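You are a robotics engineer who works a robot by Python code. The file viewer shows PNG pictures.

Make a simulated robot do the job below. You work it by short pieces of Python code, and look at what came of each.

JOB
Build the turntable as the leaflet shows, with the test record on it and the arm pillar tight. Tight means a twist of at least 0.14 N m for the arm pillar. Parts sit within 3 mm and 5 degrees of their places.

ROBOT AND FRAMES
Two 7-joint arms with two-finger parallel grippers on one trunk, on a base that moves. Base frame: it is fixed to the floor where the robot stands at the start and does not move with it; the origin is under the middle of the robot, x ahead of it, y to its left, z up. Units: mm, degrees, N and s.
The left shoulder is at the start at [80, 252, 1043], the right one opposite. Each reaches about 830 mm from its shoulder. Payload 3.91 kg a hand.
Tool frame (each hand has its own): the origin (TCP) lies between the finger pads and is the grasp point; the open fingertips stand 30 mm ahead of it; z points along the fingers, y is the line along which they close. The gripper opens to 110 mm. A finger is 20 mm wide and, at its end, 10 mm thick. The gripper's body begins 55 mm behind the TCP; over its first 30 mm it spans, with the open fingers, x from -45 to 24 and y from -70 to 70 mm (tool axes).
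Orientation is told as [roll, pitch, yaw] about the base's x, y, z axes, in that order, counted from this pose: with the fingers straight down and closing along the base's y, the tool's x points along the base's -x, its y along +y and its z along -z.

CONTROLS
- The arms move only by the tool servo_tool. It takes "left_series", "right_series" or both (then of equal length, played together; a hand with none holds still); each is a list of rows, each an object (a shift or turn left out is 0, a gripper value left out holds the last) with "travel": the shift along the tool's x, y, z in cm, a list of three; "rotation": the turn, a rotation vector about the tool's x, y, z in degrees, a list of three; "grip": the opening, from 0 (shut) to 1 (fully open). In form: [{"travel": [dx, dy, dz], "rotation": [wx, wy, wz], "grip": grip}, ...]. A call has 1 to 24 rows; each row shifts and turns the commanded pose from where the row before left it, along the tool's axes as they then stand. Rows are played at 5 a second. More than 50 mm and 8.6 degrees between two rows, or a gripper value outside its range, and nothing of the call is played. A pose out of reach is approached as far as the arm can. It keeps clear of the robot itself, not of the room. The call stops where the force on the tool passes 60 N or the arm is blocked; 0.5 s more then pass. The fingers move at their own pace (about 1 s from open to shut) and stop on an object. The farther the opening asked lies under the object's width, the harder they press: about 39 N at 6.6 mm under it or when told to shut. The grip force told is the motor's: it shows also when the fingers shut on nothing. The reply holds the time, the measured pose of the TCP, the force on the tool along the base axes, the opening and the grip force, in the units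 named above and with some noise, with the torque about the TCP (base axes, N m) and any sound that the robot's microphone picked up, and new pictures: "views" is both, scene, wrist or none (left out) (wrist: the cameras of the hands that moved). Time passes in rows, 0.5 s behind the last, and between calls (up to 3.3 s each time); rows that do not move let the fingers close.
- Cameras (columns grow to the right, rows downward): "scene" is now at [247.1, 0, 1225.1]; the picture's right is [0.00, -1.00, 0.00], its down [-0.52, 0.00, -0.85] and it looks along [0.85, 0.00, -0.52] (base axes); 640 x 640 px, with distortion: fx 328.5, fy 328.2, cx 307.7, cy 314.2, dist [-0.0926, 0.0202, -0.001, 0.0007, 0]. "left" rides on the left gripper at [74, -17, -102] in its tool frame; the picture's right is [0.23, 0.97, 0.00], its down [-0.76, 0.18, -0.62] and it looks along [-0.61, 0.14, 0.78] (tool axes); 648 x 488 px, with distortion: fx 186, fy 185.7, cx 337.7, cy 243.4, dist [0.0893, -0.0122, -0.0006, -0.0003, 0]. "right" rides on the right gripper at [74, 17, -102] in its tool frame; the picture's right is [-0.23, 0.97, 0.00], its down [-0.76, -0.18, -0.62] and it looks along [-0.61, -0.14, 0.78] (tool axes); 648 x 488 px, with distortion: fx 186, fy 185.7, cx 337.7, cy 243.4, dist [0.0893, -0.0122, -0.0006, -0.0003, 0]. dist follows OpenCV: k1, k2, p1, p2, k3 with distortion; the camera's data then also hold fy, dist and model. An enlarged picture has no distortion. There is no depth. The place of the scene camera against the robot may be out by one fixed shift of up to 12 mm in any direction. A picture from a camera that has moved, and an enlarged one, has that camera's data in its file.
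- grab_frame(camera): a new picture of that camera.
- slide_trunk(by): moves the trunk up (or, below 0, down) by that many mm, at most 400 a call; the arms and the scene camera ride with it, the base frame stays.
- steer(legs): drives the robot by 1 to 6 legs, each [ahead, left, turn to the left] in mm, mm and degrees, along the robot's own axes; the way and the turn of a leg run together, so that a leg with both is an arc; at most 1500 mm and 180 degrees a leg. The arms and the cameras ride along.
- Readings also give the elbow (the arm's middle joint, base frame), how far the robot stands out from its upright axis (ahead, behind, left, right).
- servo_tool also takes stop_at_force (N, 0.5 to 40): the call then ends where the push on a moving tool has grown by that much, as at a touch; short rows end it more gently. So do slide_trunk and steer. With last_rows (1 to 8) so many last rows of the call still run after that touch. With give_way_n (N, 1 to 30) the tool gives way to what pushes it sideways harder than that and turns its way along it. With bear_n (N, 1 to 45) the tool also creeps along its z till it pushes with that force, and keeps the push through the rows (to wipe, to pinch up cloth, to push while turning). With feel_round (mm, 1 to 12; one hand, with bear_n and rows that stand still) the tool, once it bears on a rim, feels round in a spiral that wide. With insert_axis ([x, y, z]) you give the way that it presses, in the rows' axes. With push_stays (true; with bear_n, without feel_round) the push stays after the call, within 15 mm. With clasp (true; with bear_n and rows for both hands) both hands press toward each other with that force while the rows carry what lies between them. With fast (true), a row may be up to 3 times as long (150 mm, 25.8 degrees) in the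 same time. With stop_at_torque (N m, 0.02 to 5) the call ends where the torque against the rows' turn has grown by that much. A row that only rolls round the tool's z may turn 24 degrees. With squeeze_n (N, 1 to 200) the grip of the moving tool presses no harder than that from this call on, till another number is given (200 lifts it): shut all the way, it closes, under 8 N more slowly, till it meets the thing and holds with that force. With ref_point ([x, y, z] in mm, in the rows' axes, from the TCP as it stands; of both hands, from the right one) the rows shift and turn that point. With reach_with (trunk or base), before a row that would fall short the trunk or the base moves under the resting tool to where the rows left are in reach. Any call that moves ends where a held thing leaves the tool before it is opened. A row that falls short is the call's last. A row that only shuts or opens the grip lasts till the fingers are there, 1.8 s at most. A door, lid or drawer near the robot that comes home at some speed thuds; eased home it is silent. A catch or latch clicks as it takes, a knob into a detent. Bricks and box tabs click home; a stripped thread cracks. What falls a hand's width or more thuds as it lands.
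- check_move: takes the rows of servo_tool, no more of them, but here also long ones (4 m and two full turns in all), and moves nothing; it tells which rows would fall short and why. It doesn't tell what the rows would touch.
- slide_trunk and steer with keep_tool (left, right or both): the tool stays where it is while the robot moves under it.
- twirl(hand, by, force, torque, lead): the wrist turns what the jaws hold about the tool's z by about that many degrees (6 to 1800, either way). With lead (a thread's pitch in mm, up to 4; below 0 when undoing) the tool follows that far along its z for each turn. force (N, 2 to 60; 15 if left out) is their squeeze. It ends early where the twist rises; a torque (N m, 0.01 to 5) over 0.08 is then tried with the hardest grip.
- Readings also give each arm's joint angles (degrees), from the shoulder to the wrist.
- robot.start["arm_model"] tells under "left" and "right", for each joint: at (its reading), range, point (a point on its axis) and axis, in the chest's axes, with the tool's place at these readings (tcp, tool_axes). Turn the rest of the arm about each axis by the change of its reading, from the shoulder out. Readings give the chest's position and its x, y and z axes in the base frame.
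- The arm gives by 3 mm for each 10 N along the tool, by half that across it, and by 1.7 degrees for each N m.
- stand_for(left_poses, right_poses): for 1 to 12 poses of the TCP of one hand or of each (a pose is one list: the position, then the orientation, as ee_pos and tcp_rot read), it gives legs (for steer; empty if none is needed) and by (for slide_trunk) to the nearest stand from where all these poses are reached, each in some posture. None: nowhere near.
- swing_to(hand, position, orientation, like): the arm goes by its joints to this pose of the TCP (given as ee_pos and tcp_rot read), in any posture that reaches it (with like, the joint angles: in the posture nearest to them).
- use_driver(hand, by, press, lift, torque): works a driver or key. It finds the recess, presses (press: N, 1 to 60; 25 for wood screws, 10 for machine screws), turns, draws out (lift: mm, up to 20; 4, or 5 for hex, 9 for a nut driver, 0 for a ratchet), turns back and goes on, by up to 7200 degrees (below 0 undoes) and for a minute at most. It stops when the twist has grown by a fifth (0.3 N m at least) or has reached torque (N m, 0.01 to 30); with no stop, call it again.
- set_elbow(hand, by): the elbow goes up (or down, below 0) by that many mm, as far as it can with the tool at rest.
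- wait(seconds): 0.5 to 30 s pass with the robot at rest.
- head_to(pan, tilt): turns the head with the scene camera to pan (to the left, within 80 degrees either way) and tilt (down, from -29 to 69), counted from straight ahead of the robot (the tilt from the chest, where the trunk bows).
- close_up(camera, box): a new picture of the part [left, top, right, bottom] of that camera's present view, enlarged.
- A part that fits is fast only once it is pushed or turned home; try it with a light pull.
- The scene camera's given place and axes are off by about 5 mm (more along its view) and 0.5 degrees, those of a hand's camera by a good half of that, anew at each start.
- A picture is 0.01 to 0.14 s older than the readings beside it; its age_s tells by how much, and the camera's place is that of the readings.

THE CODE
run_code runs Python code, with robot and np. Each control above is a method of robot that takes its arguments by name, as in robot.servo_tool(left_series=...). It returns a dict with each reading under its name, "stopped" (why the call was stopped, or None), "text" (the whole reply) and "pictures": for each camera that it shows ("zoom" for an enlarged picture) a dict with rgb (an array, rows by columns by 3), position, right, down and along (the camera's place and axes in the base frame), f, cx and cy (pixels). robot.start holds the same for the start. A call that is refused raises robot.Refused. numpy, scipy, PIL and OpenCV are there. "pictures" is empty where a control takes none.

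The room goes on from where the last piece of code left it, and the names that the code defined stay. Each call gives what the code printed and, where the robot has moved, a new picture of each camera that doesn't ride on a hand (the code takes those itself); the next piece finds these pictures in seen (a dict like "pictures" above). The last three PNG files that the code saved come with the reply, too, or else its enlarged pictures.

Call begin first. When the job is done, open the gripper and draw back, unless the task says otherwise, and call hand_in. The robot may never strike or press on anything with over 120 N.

Request:
begin()

```text
The code runs in /workdir/runs/start0.
clock: 0.0
left_ee_pos: [331.2, 154.4, 1125.6]
left_tcp_rot: [0.0, -0.1, -0.1]
left_ft_force: [0.3, -0.2, 0.1]
left_ft_torque: [0.01, 0.02, 0.0]
left_opening: 109.8
left_gripper_force: 0.0
left_joint angles: [145.9, 35.9, -60.8, 118.0, 129.7, -115.2, 96.2]
left_elbow: [337.2, 427.1, 1165.2]
right_ee_pos: [338.0, -142.2, 1068.3]
right_tcp_rot: [0.0, 0.0, 0.0]
right_ft_force: [0.0, 0.0, -0.2]
right_ft_torque: [0.01, -0.01, 0.0]
right_opening: 109.9
right_gripper_force: 0.0
right_joint angles: [134.1, 33.1, -57.0, 124.3, -58.2, 115.2, -78.8]
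right_elbow: [360.8, -414.1, 1111.9]
trunk travel left (down, up): [-305.0, 210.0]
robot x, y, heading: [2.3, 1.5, 0.2]
stands out: [435.0, 315.0, 501.0, 488.0]
chest position: [63.1, 0.1, 1054.1]
chest axes: [[0.8352, 0.0, -0.55], [0.0, 1.0, 0.0], [0.55, 0.0, 0.8352]]
head pan, tilt: [0.0, 31.3]
at 0 s; pictures: scene
```

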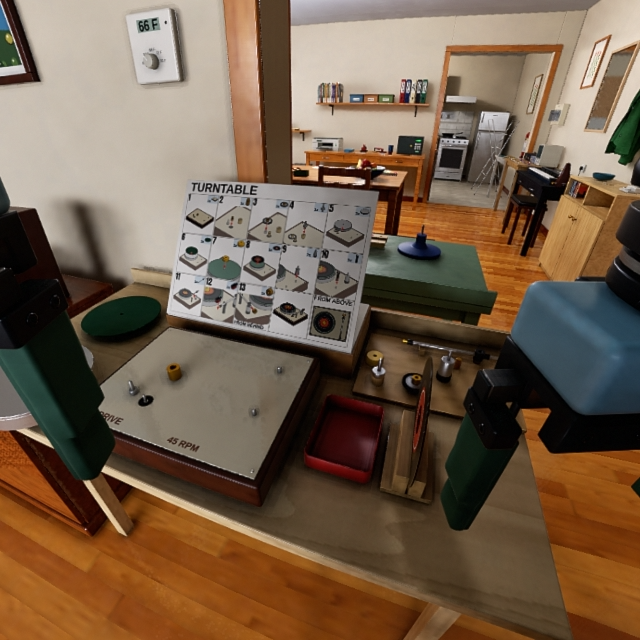

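```python
from PIL import Image
print(robot.start.keys())
print(robot.start['arm_model'])
def save(p,name,scale=1):
    im=Image.fromarray(p['rgb'])
    if scale!=1: im=im.resize((int(im.width*scale),int(im.height*scale)),Image.LANCZOS)
    im.save(name)
r=robot.close_up(camera='scene',box=[160,165,385,365])
z=r['pictures']['zoom']; print({k:v for k,v in z.items() if k!='rgb'}, z['rgb'].shape)
save(z,'a.png')
r=robot.close_up(camera='scene',box=[340,320,520,510])
save(r['pictures']['zoom'],'b.png')
r=robot.close_up(camera='scene',box=[60,280,330,520])
save(r['pictures']['zoom'],'c.png')
```

```text
dict_keys(['stopped', 'text', 'clock', 'left_ee_pos', 'left_tcp_rot', 'left_ft_force', 'left_ft_torque', 'left_opening', 'left_gripper_force', 'left_joint angles', 'left_elbow', 'right_ee_pos', 'right_tcp_rot', 'right_ft_force', 'right_ft_torque', 'right_opening', 'right_gripper_force', 'right_joint angles', 'right_elbow', 'trunk travel left (down, up)', 'robot x, y, heading', 'stands out', 'chest position', 'chest axes', 'head pan, tilt', 'pictures', 'arm_model'])
{'left': {'at': [145.93, 35.88, -60.77, 117.97, 129.69, -115.17, 96.22], 'range': [[-66.0, 170.0], [-23.0, 147.0], [-147.0, 147.0], [2.0, 144.0], [-164.0, 164.0], [-115.0, 115.0], [-172.0, 172.0]], 'point': [[20.0, 182.0, 0.0], [20.0, 252.0, 0.0], [65.3, 310.5, 67.0], [167.5, 425.9, 244.3], [146.7, 343.0, 301.5], [80.5, 155.2, 364.4], [110.8, 155.1, 318.4]], 'axis': [[0.0, -1.0, 0.0], [-0.8283, 0.0, 0.5603], [-0.4539, -0.5862, -0.6711], [0.8832, -0.3956, -0.2518], [0.317, 0.8994, -0.3011], [-0.83, 0.1095, -0.5469], [-0.5501, 0.0006, 0.8351]], 'slides': [False, False, False, False, False, False, False], 'tcp': [185.0, 155.0, 205.7], 'tool_axes': [[-0.8351, 0.0011, -0.5501], [0.0013, 1.0, 0.0001], [0.5501, -0.0006, -0.8351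]]}, 'right': {'at': [134.1, 33.11, -57.03, 124.25, -58.15, 115.16, -78.85], 'range': [[-66.0, 170.0], [-23.0, 147.0], [-147.0, 147.0], [2.0, 144.0], [-164.0, 164.0], [-115.0, 115.0], [-172.0, 172.0]], 'point': [[20.0, -182.0, 0.0], [20.0, -252.0, 0.0], [80.1, -306.5, 58.2], [218.7, -412.7, 215.3], [195.5, -327.0, 267.1], [116.2, -141.5, 321.1], [146.5, -141.5, 275.2]], 'axis': [[0.0, -1.0, 0.0], [0.6958, 0.0, -0.7182], [0.6016, -0.5462, 0.5829], [-0.7973, -0.4559, 0.3957], [-0.3796, 0.8883, 0.2586], [-0.8194, -0.193, -0.5398], [0.5502, -0.0005, -0.835]], 'slides': [False, False, False, False, False, False, False], 'tcp': [220.7, -141.6, 162.5], 'tool_axes': [[-0.835, 0.0004, -0.5502], [0.0006, 1.0, -0.0002], [0.5502, -0.0005, -0.835]]}}
{'position': array([ 247.1,    0. , 1225.1]), 'right': array([ 0., -1.,  0.]), 'down': array([-0.5191,  0.    , -0.8547]), 'along': array([ 0.8547,  0.    , -0.5191]), 'f': 904.7, 'cx': 422.4, 'cy': 461.4, 'age_s': 0.018} (640, 640, 3)
at 0 s; pictures: a.png, b.png, c.png
```

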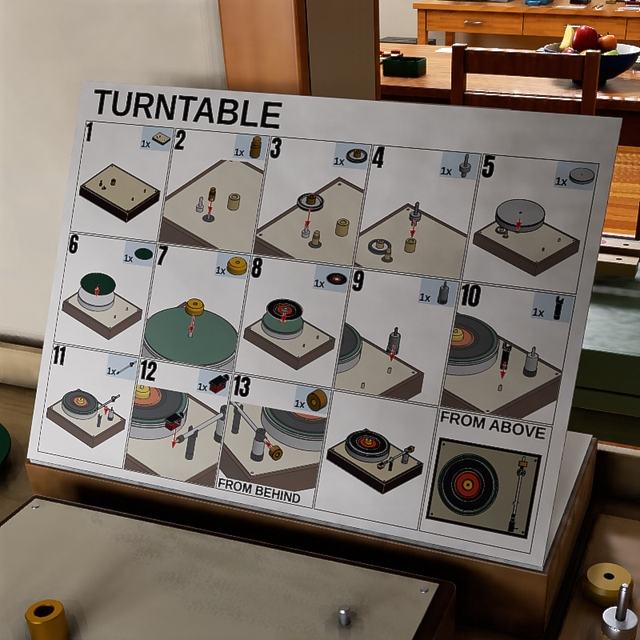

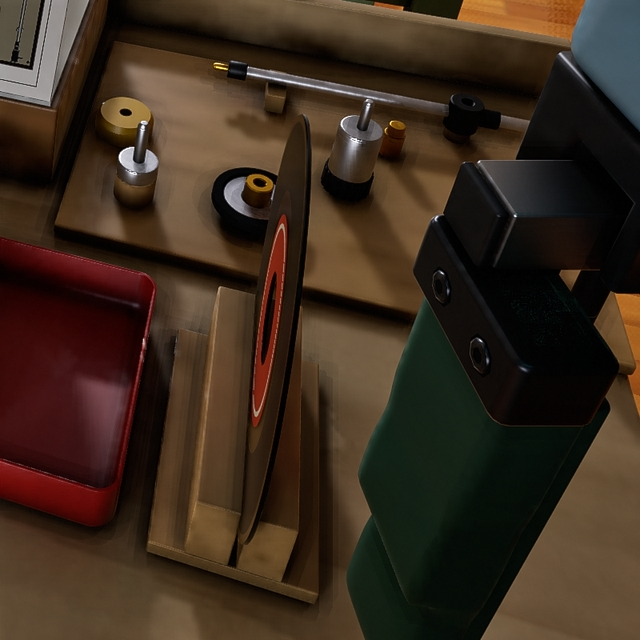

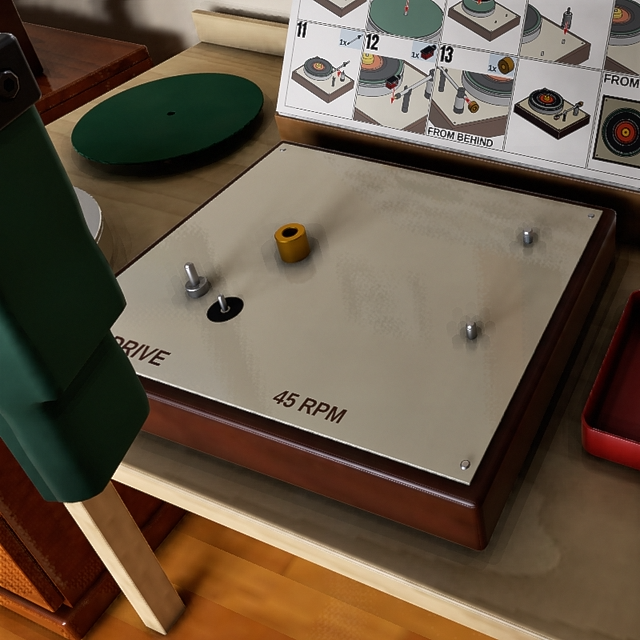

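```python
def cu(box,name,cam='scene',scale=1):
    r=robot.close_up(camera=cam,box=box)
    z=r['pictures']['zoom']; save(z,name,scale); return z
z=cu([180,190,260,270],'a.png',scale=1.5)
z=cu([245,195,325,275],'b.png',scale=1.5)
z=cu([300,200,380,280],'c.png',scale=1.5)
```

```text
at 0 s; pictures: a.png, b.png, c.png
```

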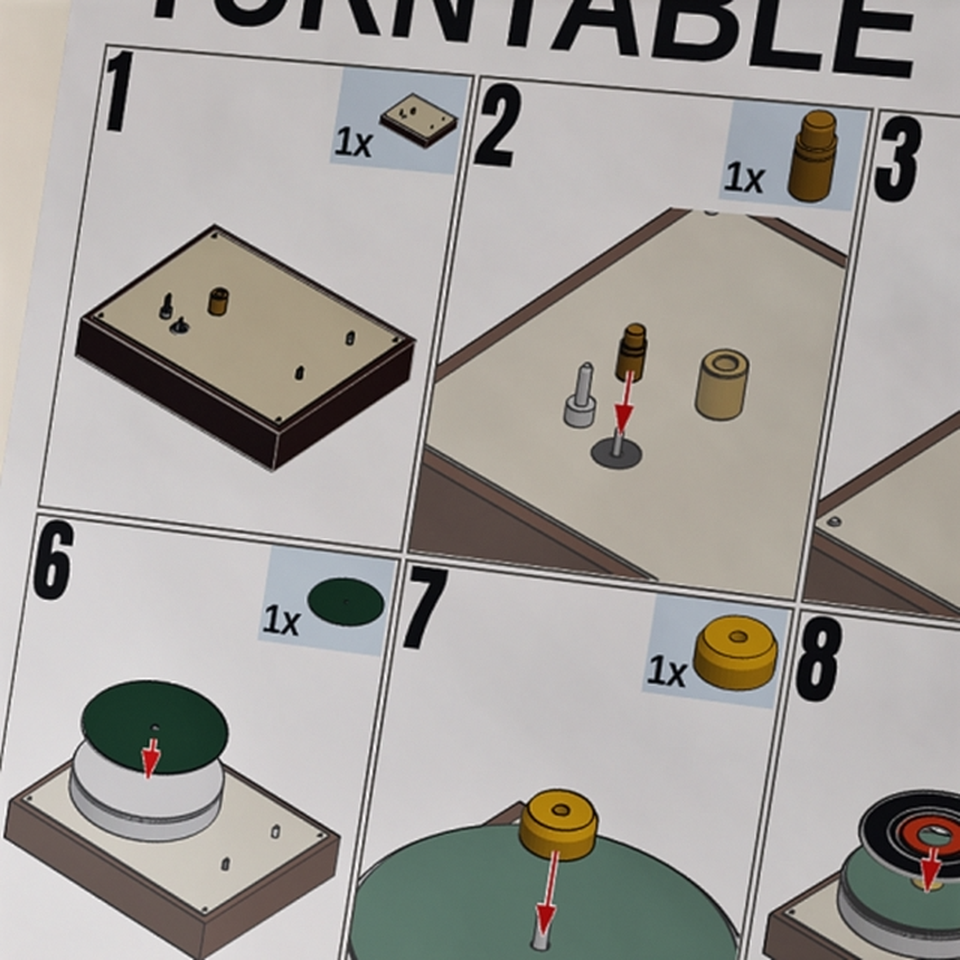

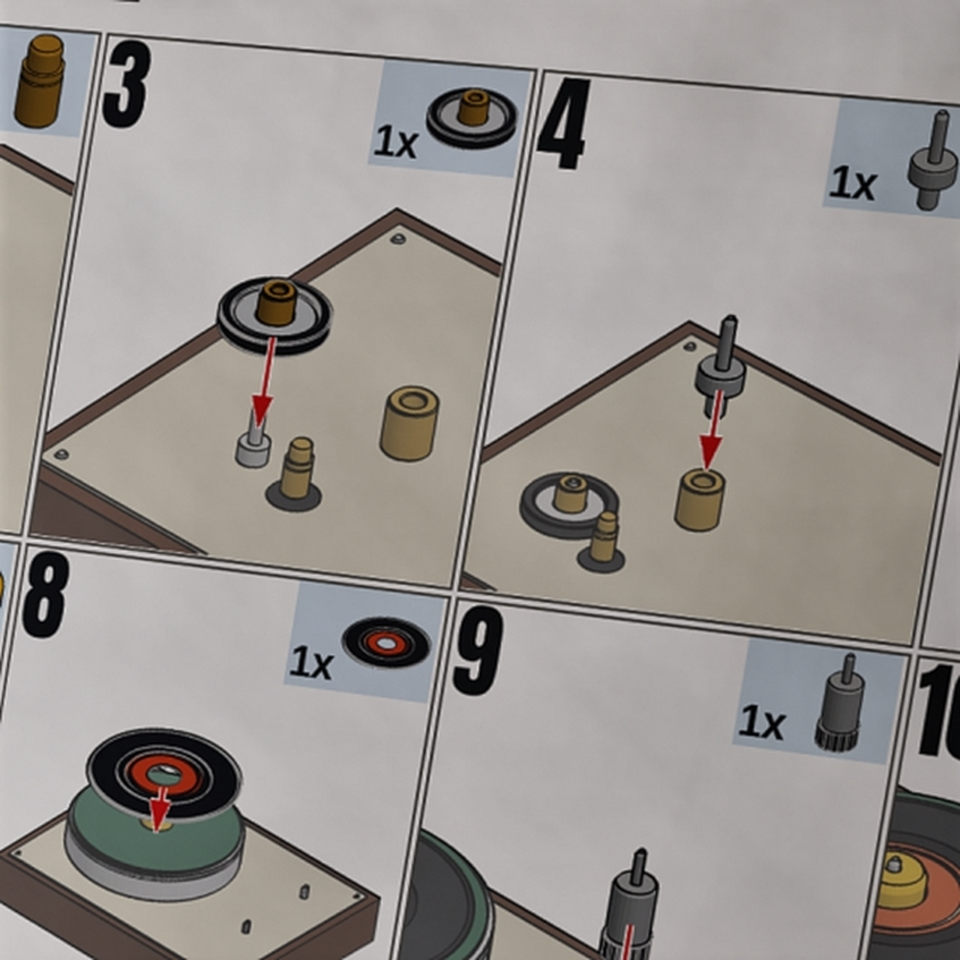

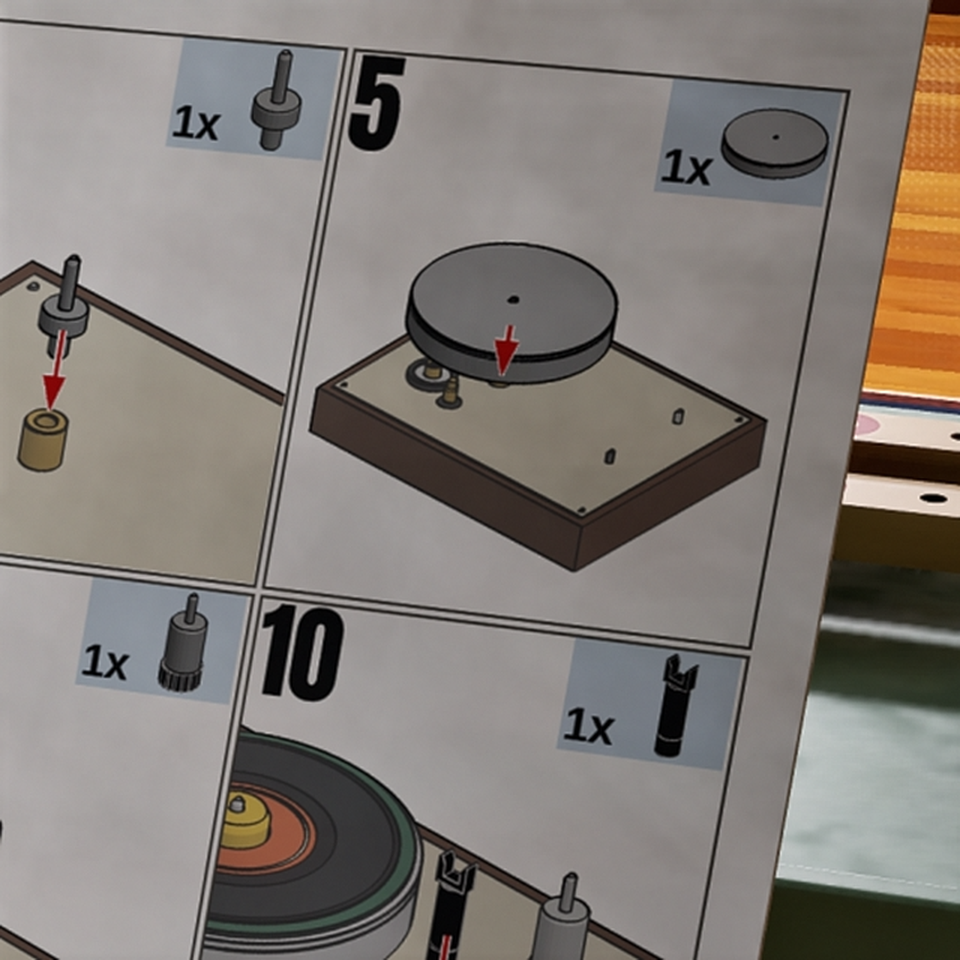

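```python
z=cu([168,245,248,325],'a.png',scale=1.5)
z=cu([230,255,310,335],'b.png',scale=1.5)
z=cu([285,265,370,350],'c.png',scale=1.5)
```

```text
at 0 s; pictures: a.png, b.png, c.png
```

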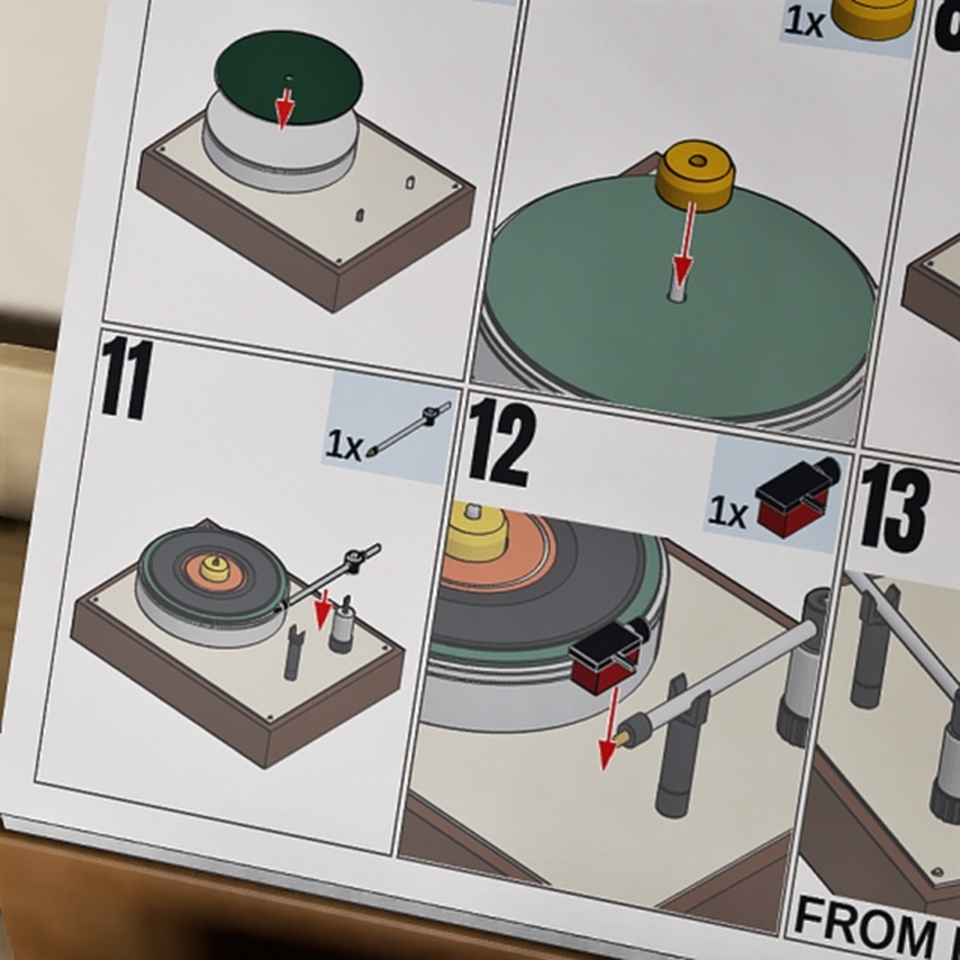

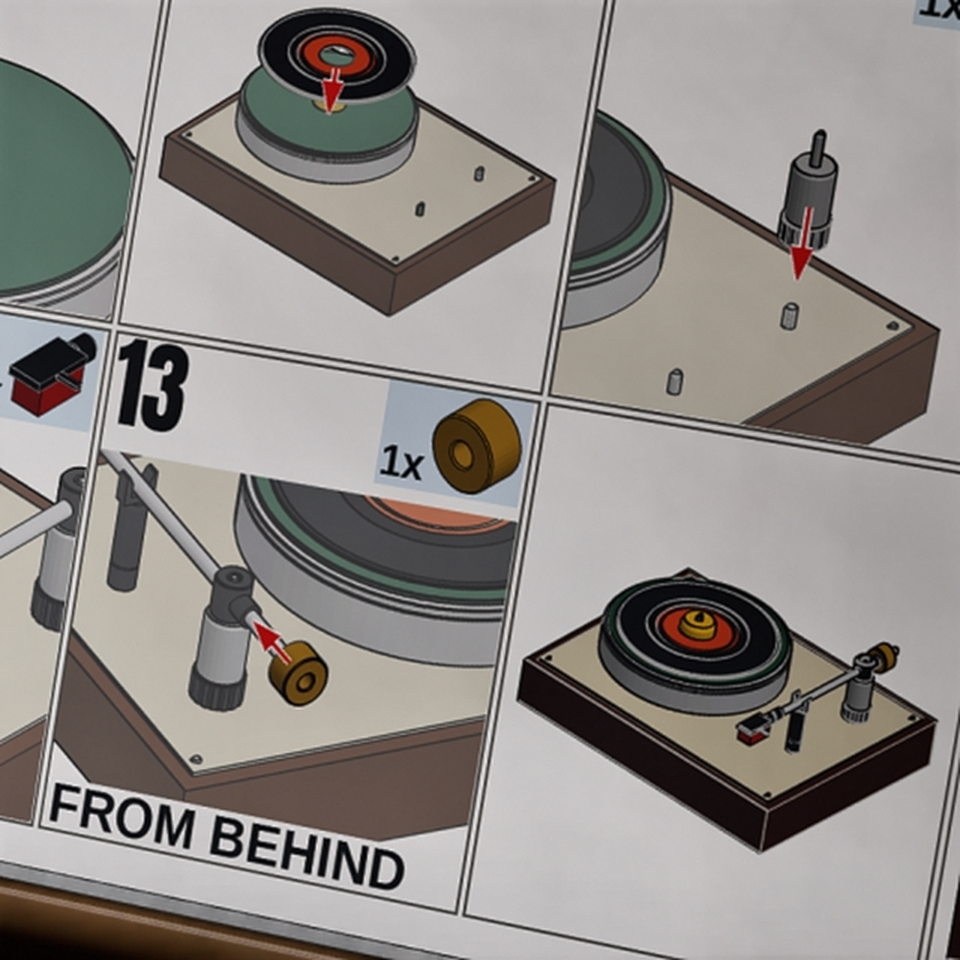

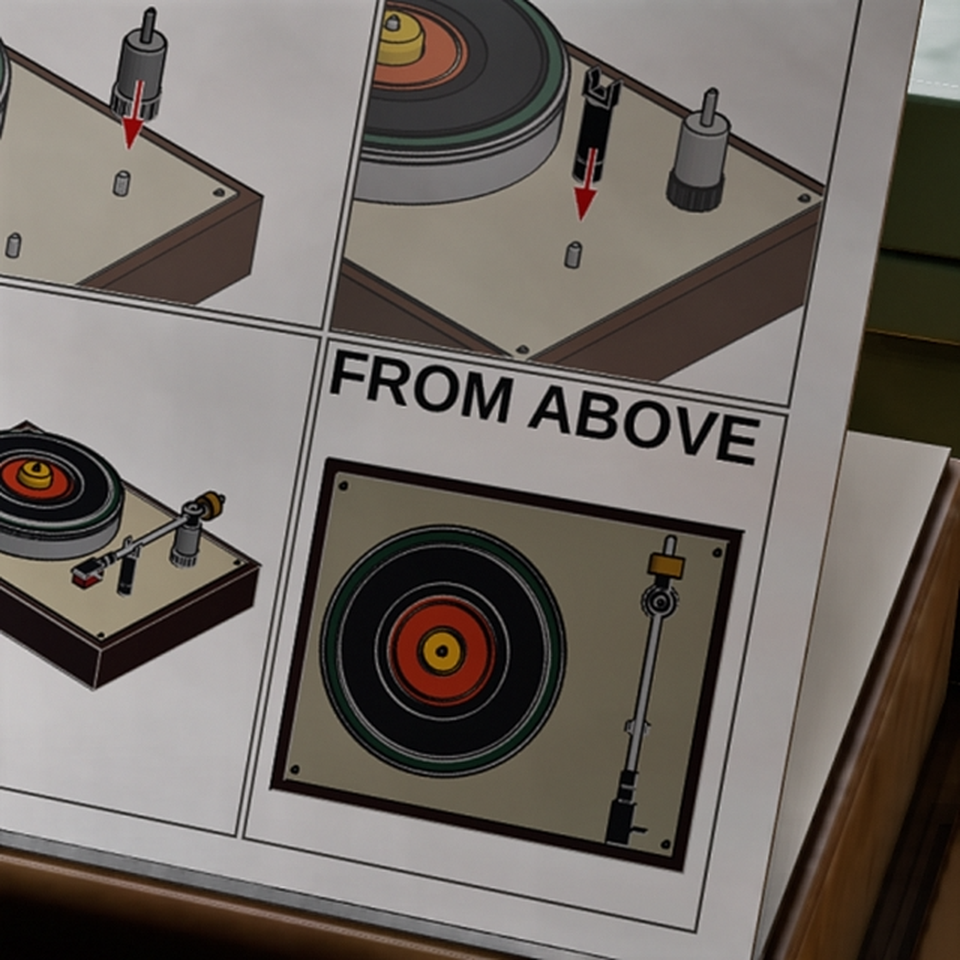

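```python
z=cu([198,276,242,320],'a.png',scale=1.5)
z=cu([270,290,316,336],'b.png',scale=1.5)
z=cu([306,298,352,344],'c.png',scale=1.5)
```

```text
at 0 s; pictures: a.png, b.png, c.png
```

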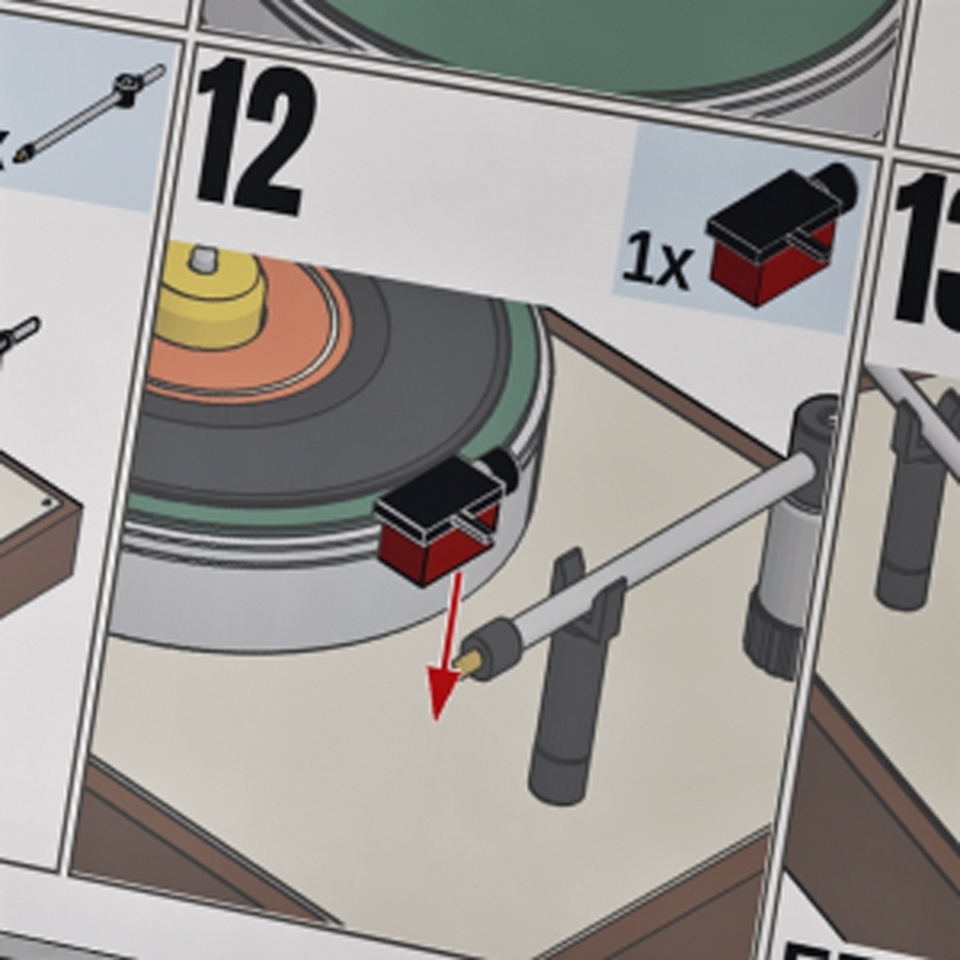

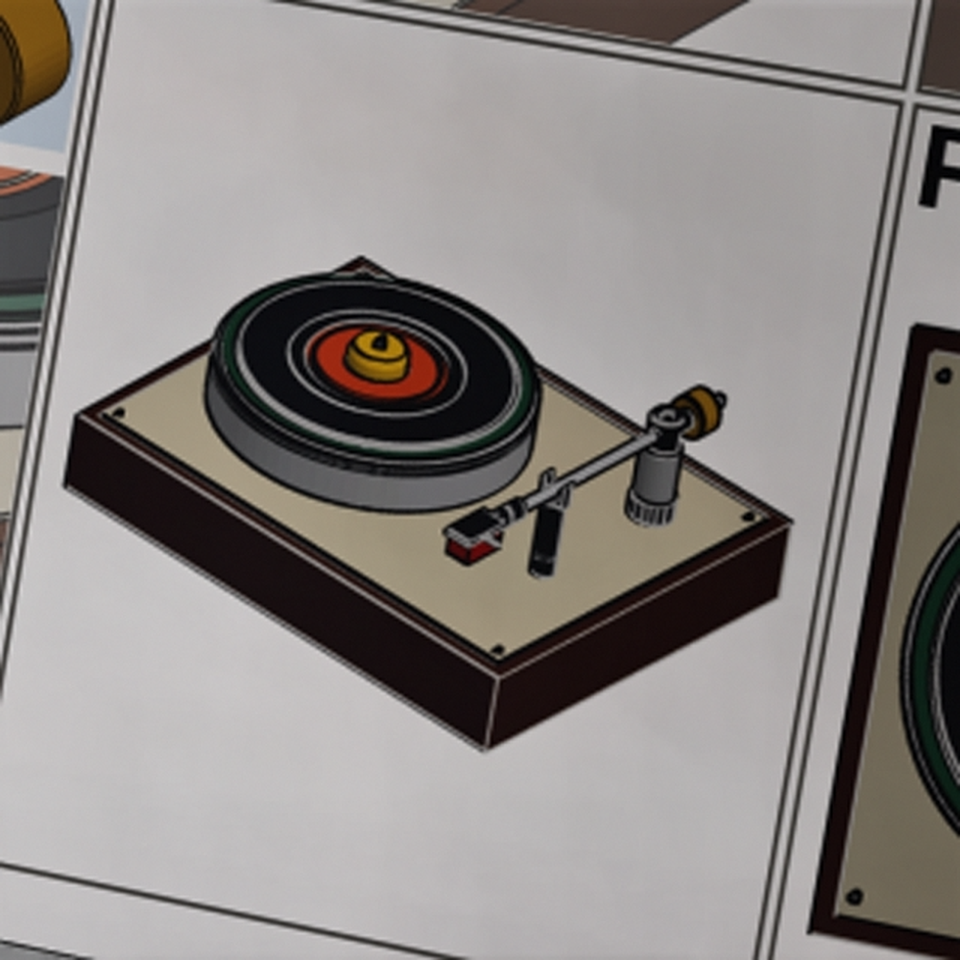

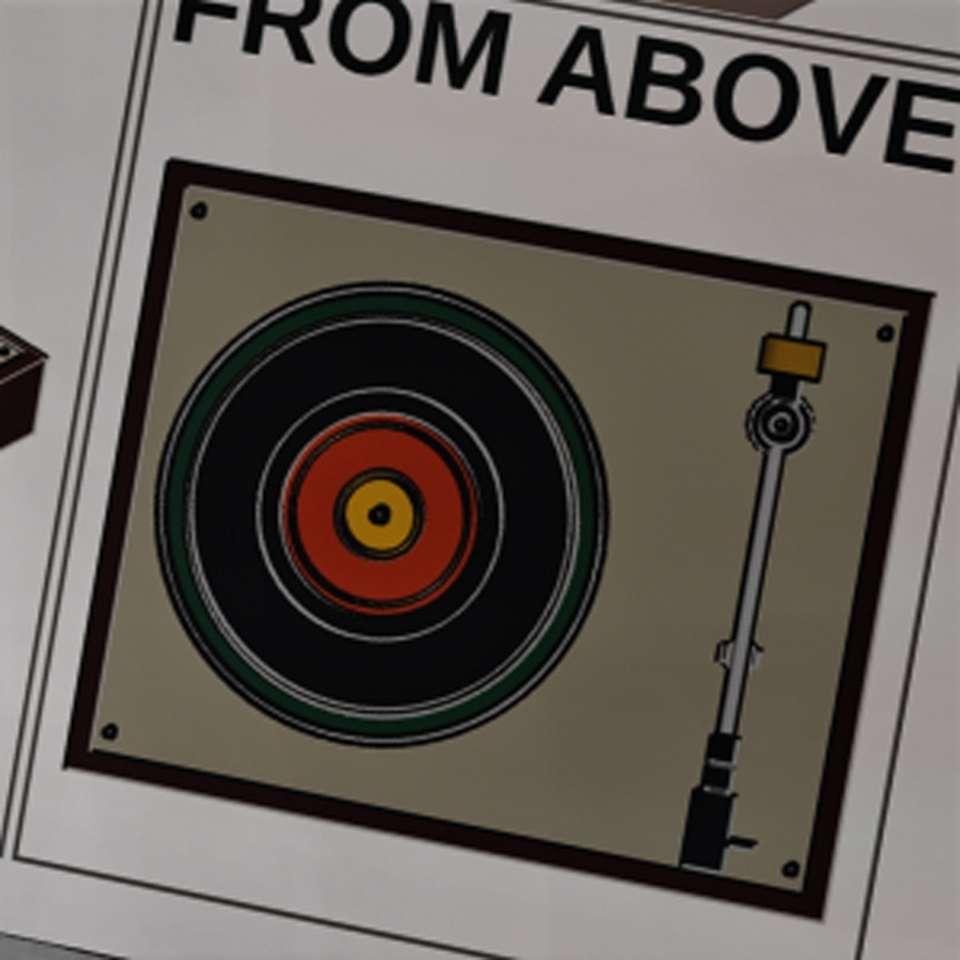

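```python
import cv2
from scipy.spatial.transform import Rotation as Rot
from PIL import ImageDraw
np.set_printoptions(precision=2,suppress=True,linewidth=160)
R0=np.diag([-1.,1,-1])
def rpy2R(rpy): return Rot.from_euler('xyz',rpy,degrees=True).as_matrix()@R0
def R2rpy(R): return Rot.from_matrix(R@R0.T).as_euler('xyz',degrees=True)
S=dict(robot.start)
def upd(r):
    for k,v in r.items():
        if k not in('pictures',): S[k]=v
    return r
def pose(h): return np.array(S[h+'_ee_pos'],float), rpy2R(S[h+'_tcp_rot'])
r=upd(robot.head_to(pan=40,tilt=45)); save(r['pictures']['scene'],'a.png',1.5)
print(r['text'])
print({k:v for k,v in r['pictures']['scene'].items() if k!='rgb'})
r=upd(robot.head_to(pan=-35,tilt=45)); save(r['pictures']['scene'],'b.png',1.5)
r=robot.grab_frame(camera='right'); save(r['pictures']['right'],'c.png',1.5)
print({k:v for k,v in r['pictures']['right'].items() if k!='rgb'})
```

```text
clock: 1.5
left_ee_pos: [331.2, 154.4, 1125.6]
left_tcp_rot: [0.0, -0.1, -0.1]
left_ft_force: [-0.7, 0.3, -0.8]
left_ft_torque: [0.02, 0.0, -0.02]
left_opening: 109.8
left_gripper_force: 0.0
left_joint angles: [145.9, 35.9, -60.8, 118.0, 129.7, -115.2, 96.2]
left_elbow: [337.2, 427.1, 1165.2]
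right_ee_pos: [338.0, -142.2, 1068.3]
right_tcp_rot: [0.0, 0.0, 0.0]
right_ft_force: [-0.7, -0.8, 0.2]
right_ft_torque: [-0.02, -0.01, -0.02]
right_opening: 109.9
right_gripper_force: 0.1
right_joint angles: [134.1, 33.1, -57.0, 124.3, -58.2, 115.2, -78.8]
right_elbow: [360.8, -414.1, 1111.9]
trunk travel left (down, up): [-305.0, 210.0]
robot x, y, heading: [2.3, 1.5, 0.2]
stands out: [435.0, 315.0, 501.0, 488.0]
chest position: [63.1, 0.1, 1054.1]
chest axes: [[0.8352, 0.0, -0.5499], [0.0, 1.0, 0.0], [0.5499, 0.0, 0.8352]]
head pan, tilt: [40.0, 45.1]
{'position': array([ 214.6,   59.3, 1201.5]), 'right': array([ 0.64, -0.77,  0.  ]), 'down': array([-0.54, -0.46, -0.71]), 'along': array([ 0.54,  0.45, -0.71]), 'f': 328.5, 'cx': 307.7, 'cy': 314.2, 'fy': 328.2, 'dist': array([-0.09,  0.02, -0.  ,  0.  ,  0.  ]), 'model': 'radial', 'age_s': 0.015}
{'position': array([ 264.6, -122.1, 1169.5]), 'right': array([ 0.23,  0.97, -0.  ]), 'down': array([ 0.76, -0.17,  0.62]), 'along': array([ 0.61, -0.14, -0.78]), 'f': 186.0, 'cx': 337.7, 'cy': 243.4, 'fy': 185.7, 'dist': array([ 0.09, -0.01, -0.  , -0.  ,  0.  ]), 'model': 'radial', 'age_s': 0.023}
at 5 s; pictures: scene, a.png, b.png, c.png
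```

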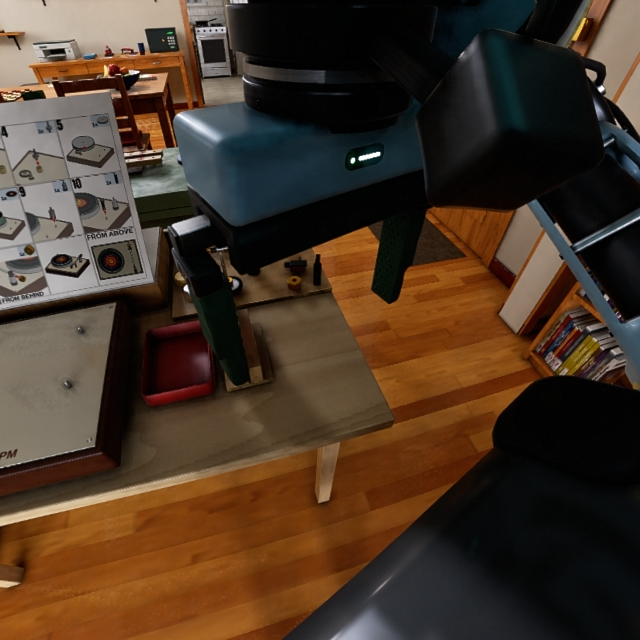

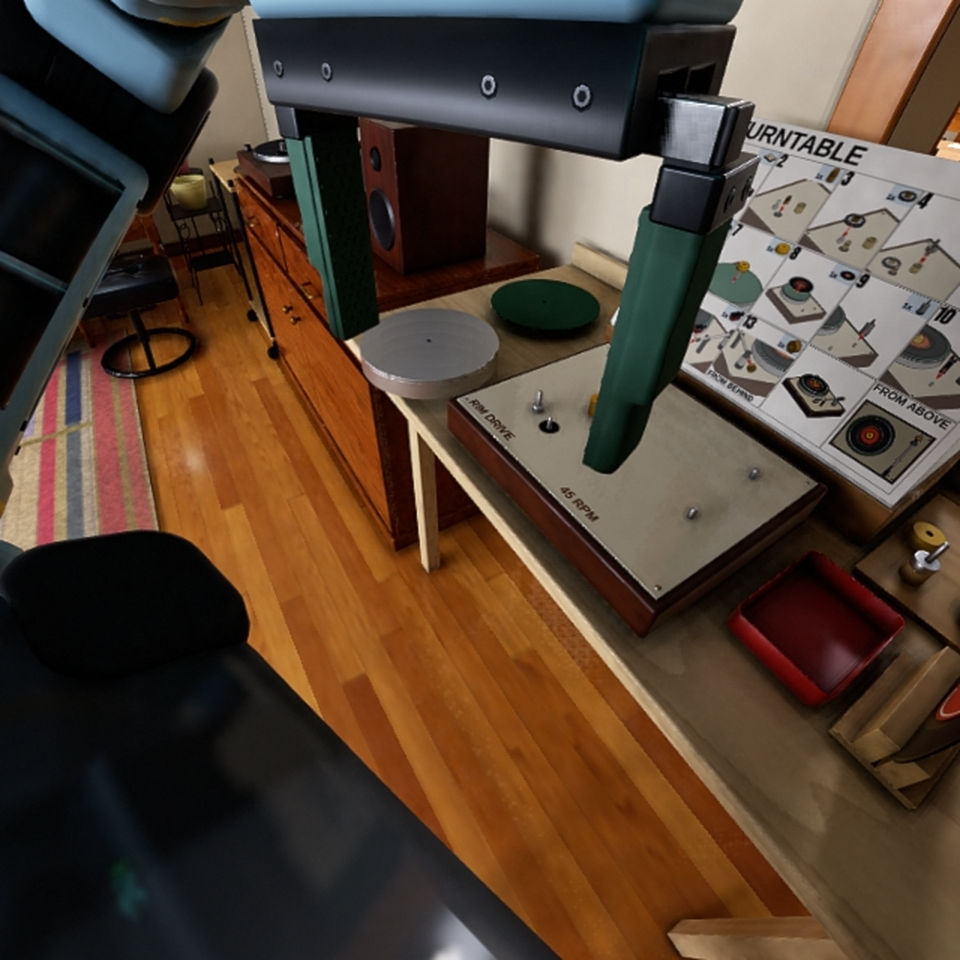

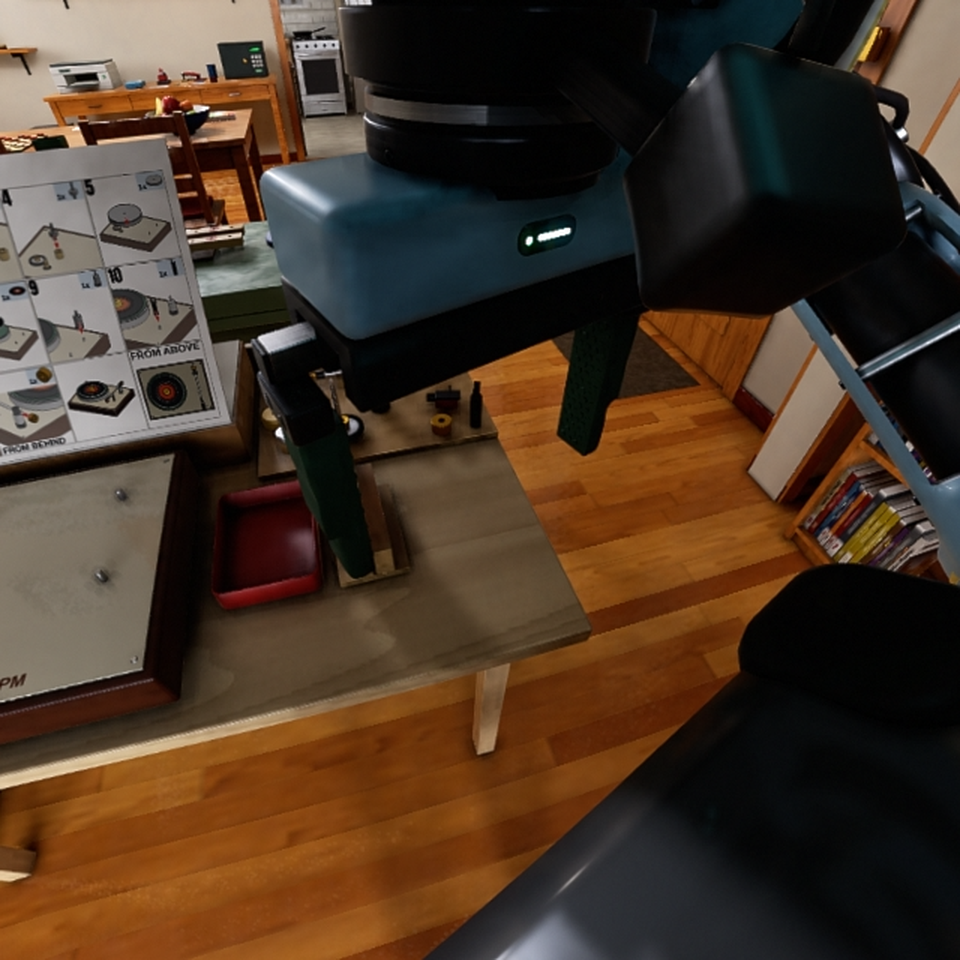

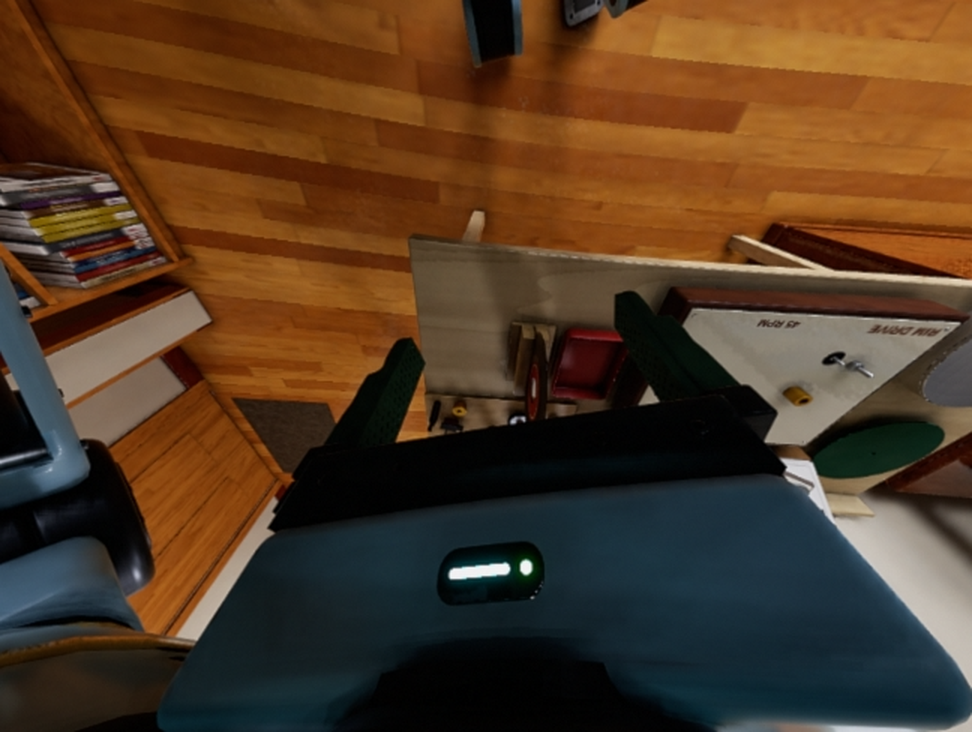

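```python
def camR(p):
    M=np.array([p['right'],p['down'],p['along']],float).T
    U,_,Vt=np.linalg.svd(M); return U@Vt
def Kd(p):
    K=np.array([[p['f'],0,p['cx']],[0,p.get('fy',p['f']),p['cy']],[0,0,1.]])
    d=np.array(p['dist'],float) if p.get('dist') is not None else np.zeros(5)
    return K,d
def ray(p,u,v):
    K,d=Kd(p)
    xy=cv2.undistortPointsIter(np.array([[[u,v]]],float),K,d,None,None,(cv2.TERM_CRITERIA_COUNT|cv2.TERM_CRITERIA_EPS,100,1e-10))[0,0]
    D=camR(p)@np.array([xy[0],xy[1],1]); return np.array(p['position'],float),D/np.linalg.norm(D)
def proj(p,P):
    K,d=Kd(p); P=np.atleast_2d(np.array(P,float))
    Q=(P-np.array(p['position']))@camR(p)
    uv,_=cv2.projectPoints(Q,np.zeros(3),np.zeros(3),K,d); return uv[:,0].squeeze()
def onz(p,u,v,z):
    o,D=ray(p,u,v); return o+D*(z-o[2])/D[2]
def tri(obs):
    A=np.zeros((3,3));b=np.zeros(3);rs=[ray(*o) for o in obs]
    for o,D in rs:
        M=np.eye(3)-np.outer(D,D);A+=M;b+=M@o
    P=np.linalg.solve(A,b)
    return P,np.array([np.linalg.norm(np.cross(P-o,D)) for o,D in rs])
p0=robot.start['pictures']['scene']; pr=r['pictures']['right']; ps=seen['scene']
print(pr['dist'].tolist(), pr['right'].tolist())
print('plate corner',tri([(p0,254,479),(pr,690/1.5,309/1.5)]))
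print('bearing',tri([(p0,174,367),(pr,793/1.5,398/1.5)]))
print('table corner',tri([(ps,394,420),(pr,410/1.5,238/1.5)]))
```

```text
[0.0893, -0.0122, -0.0006, -0.0003, 0.0] [0.2255, 0.9743, -0.0025]
plate corner (array([489.85,  69.25, 829.51]), array([0.92, 0.92]))
bearing (array([703.83, 248.39, 828.39]), array([4.11, 4.11]))
table corner (array([ 328.  , -264.49,  792.63]), array([5.74, 5.74]))
at 5 s; pictures: none, as the robot has not moved
```

```python
def mkrows(p0,Ra,p1,Rb,step=40,rstep=8,grip=None,nmin=1):
    p0=np.array(p0,float);p1=np.array(p1,float)
    rv=Rot.from_matrix(Ra.T@Rb).as_rotvec()
    n=int(max(nmin,np.ceil(np.linalg.norm(p1-p0)/step),np.ceil(np.degrees(np.linalg.norm(rv))/rstep)))
    rows=[]
    for i in range(n):
        Rc=Ra@Rot.from_rotvec(rv*i/n).as_matrix()
        row={'travel':(Rc.T@(p1-p0)/n/10).tolist(),'rotation':np.degrees(rv/n).tolist()}
        if grip is not None: row['grip']=float(grip)
        rows.append(row)
    return rows
def st(h,r=None):
    r=r or S
    s=f"{h}: pos {r[h+'_ee_pos']} rot {r[h+'_tcp_rot']} F {r[h+'_ft_force']} T {r[h+'_ft_torque']} open {r[h+'_opening']} gf {r[h+'_gripper_force']}"
    if r.get('stopped'): s+=f" STOPPED: {r['stopped']}"
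    print(s)
KNOWN=('clock','left_','right_','trunk travel','robot x','stands out','chest','head pan')
def extra(r):
    for l in r['text'].split('\n'):
        if not l.startswith(KNOWN): print('   >>',l)
def servo(h,rows,quiet=False,**kw):
    r=upd(robot.servo_tool(**{h+'_series':rows},**kw))
    if not quiet: st(h,r)
    extra(r)
    return r
def go(h,pos=None,rot=None,step=40,rstep=8,grip=None,quiet=False,**kw):
    p,R=pose(h)
    p1=p if pos is None else np.array(pos,float)
    R1=R if rot is None else (rot if np.shape(rot)==(3,3) else rpy2R(rot))
    rows=mkrows(p,R,p1,R1,step,rstep,grip)
    for i in range(0,len(rows),24):
        r=servo(h,rows[i:i+24],quiet=quiet or i+24<len(rows),**kw)
        if r['stopped']: 
            print('stopped',r['stopped']);break
    return r
def chk(h,pos,rot=None):
    p,R=pose(h)
    R1=R if rot is None else (rot if np.shape(rot)==(3,3) else rpy2R(rot))
    rows=mkrows(p,R,pos,R1,step=max(40,np.linalg.norm(np.array(pos)-p)/20),rstep=10)
    r=robot.check_move(**{h+'_series':rows}); print(r['text']); return r
chk('left',[300,420,1130],[0,0,0]); chk('right',[280,-400,1100],[0,0,0])
go('left',[300,420,1130],[0,0,0]); go('right',[280,-400,1100],[0,0,0])
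r=upd(robot.head_to(pan=25,tilt=42)); pA=r['pictures']['scene']; save(pA,'a.png',1.5)
r=upd(robot.head_to(pan=-15,tilt=42)); pB=r['pictures']['scene']; save(pB,'b.png',1.5)
print(r['text'])
```

```text
left hand would fall short: row 4, 5, 6, 7 (row 4: joint 1, 6 at its end (1 is at the shoulder); short by 7.0 mm and 0.0 degrees; another posture of the arm reaches the last pose; with reach_with the robot looks for a place from which the rows are in reach)
right hand would fall short: row 6, 7 (row 6: joint 1, 6 at its end (1 is at the shoulder); short by 37.0 mm and 0.0 degrees; another posture of the arm reaches the last pose; with reach_with the robot looks for a place from which the rows are in reach)
left: pos [314.2, 298.4, 1126.4] rot [-0.2, 0.0, 0.0] F [0.7, 0.1, -0.4] T [0.04, 0.0, 0.02] open 109.8 gf 0.0
   >> left hand out of reach, approached as far as the arm can: row 4 (row 4: joint 1, 6 at its end (1 is at the shoulder); short by 8.0 mm and 0.0 degrees)
   >> left joints allow a turn about the tool's z of: [240.0, -100.0]
right: pos [296.0, -327.6, 1090.0] rot [0.0, 0.0, 0.0] F [-0.3, -1.2, 0.9] T [0.01, 0.01, 0.01] open 109.9 gf 0.1
   >> right hand out of reach, approached as far as the arm can: row 6 (row 6: joint 1, 6 at its end (1 is at the shoulder); short by 37.0 mm and 0.0 degrees)
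   >> right joints allow a turn about the tool's z of: [280.0, -50.0]
clock: 11.0
left_ee_pos: [314.1, 298.1, 1126.4]
left_tcp_rot: [0.0, 0.0, -0.1]
left_ft_force: [0.1, 0.0, 1.0]
left_ft_torque: [0.0, -0.01, 0.0]
left_opening: 109.8
left_gripper_force: 0.0
left_joint angles: [169.7, 64.7, -86.1, 122.0, 134.4, -115.4, 68.4]
left_elbow: [195.5, 541.8, 1166.6]
right_ee_pos: [295.9, -327.7, 1090.1]
right_tcp_rot: [0.0, 0.0, 0.0]
right_ft_force: [-0.1, -0.1, 0.2]
right_ft_torque: [-0.03, 0.02, -0.02]
right_opening: 109.9
right_gripper_force: 0.0
right_joint angles: [170.1, 73.8, -88.7, 129.2, -47.8, 115.2, -114.6]
right_elbow: [161.5, -563.6, 1130.1]
trunk travel left (down, up): [-305.0, 210.0]
robot x, y, heading: [2.3, 1.5, 0.2]
stands out: [392.0, 315.0, 608.0, 630.0]
chest position: [63.2, 0.2, 1052.9]
chest axes: [[0.8347, 0.0, -0.5508], [0.0, 1.0, 0.0], [0.5508, 0.0, 0.8347]]
head pan, tilt: [-15.0, 42.0]
at 11 s; pictures: scene, a.png, b.png
```

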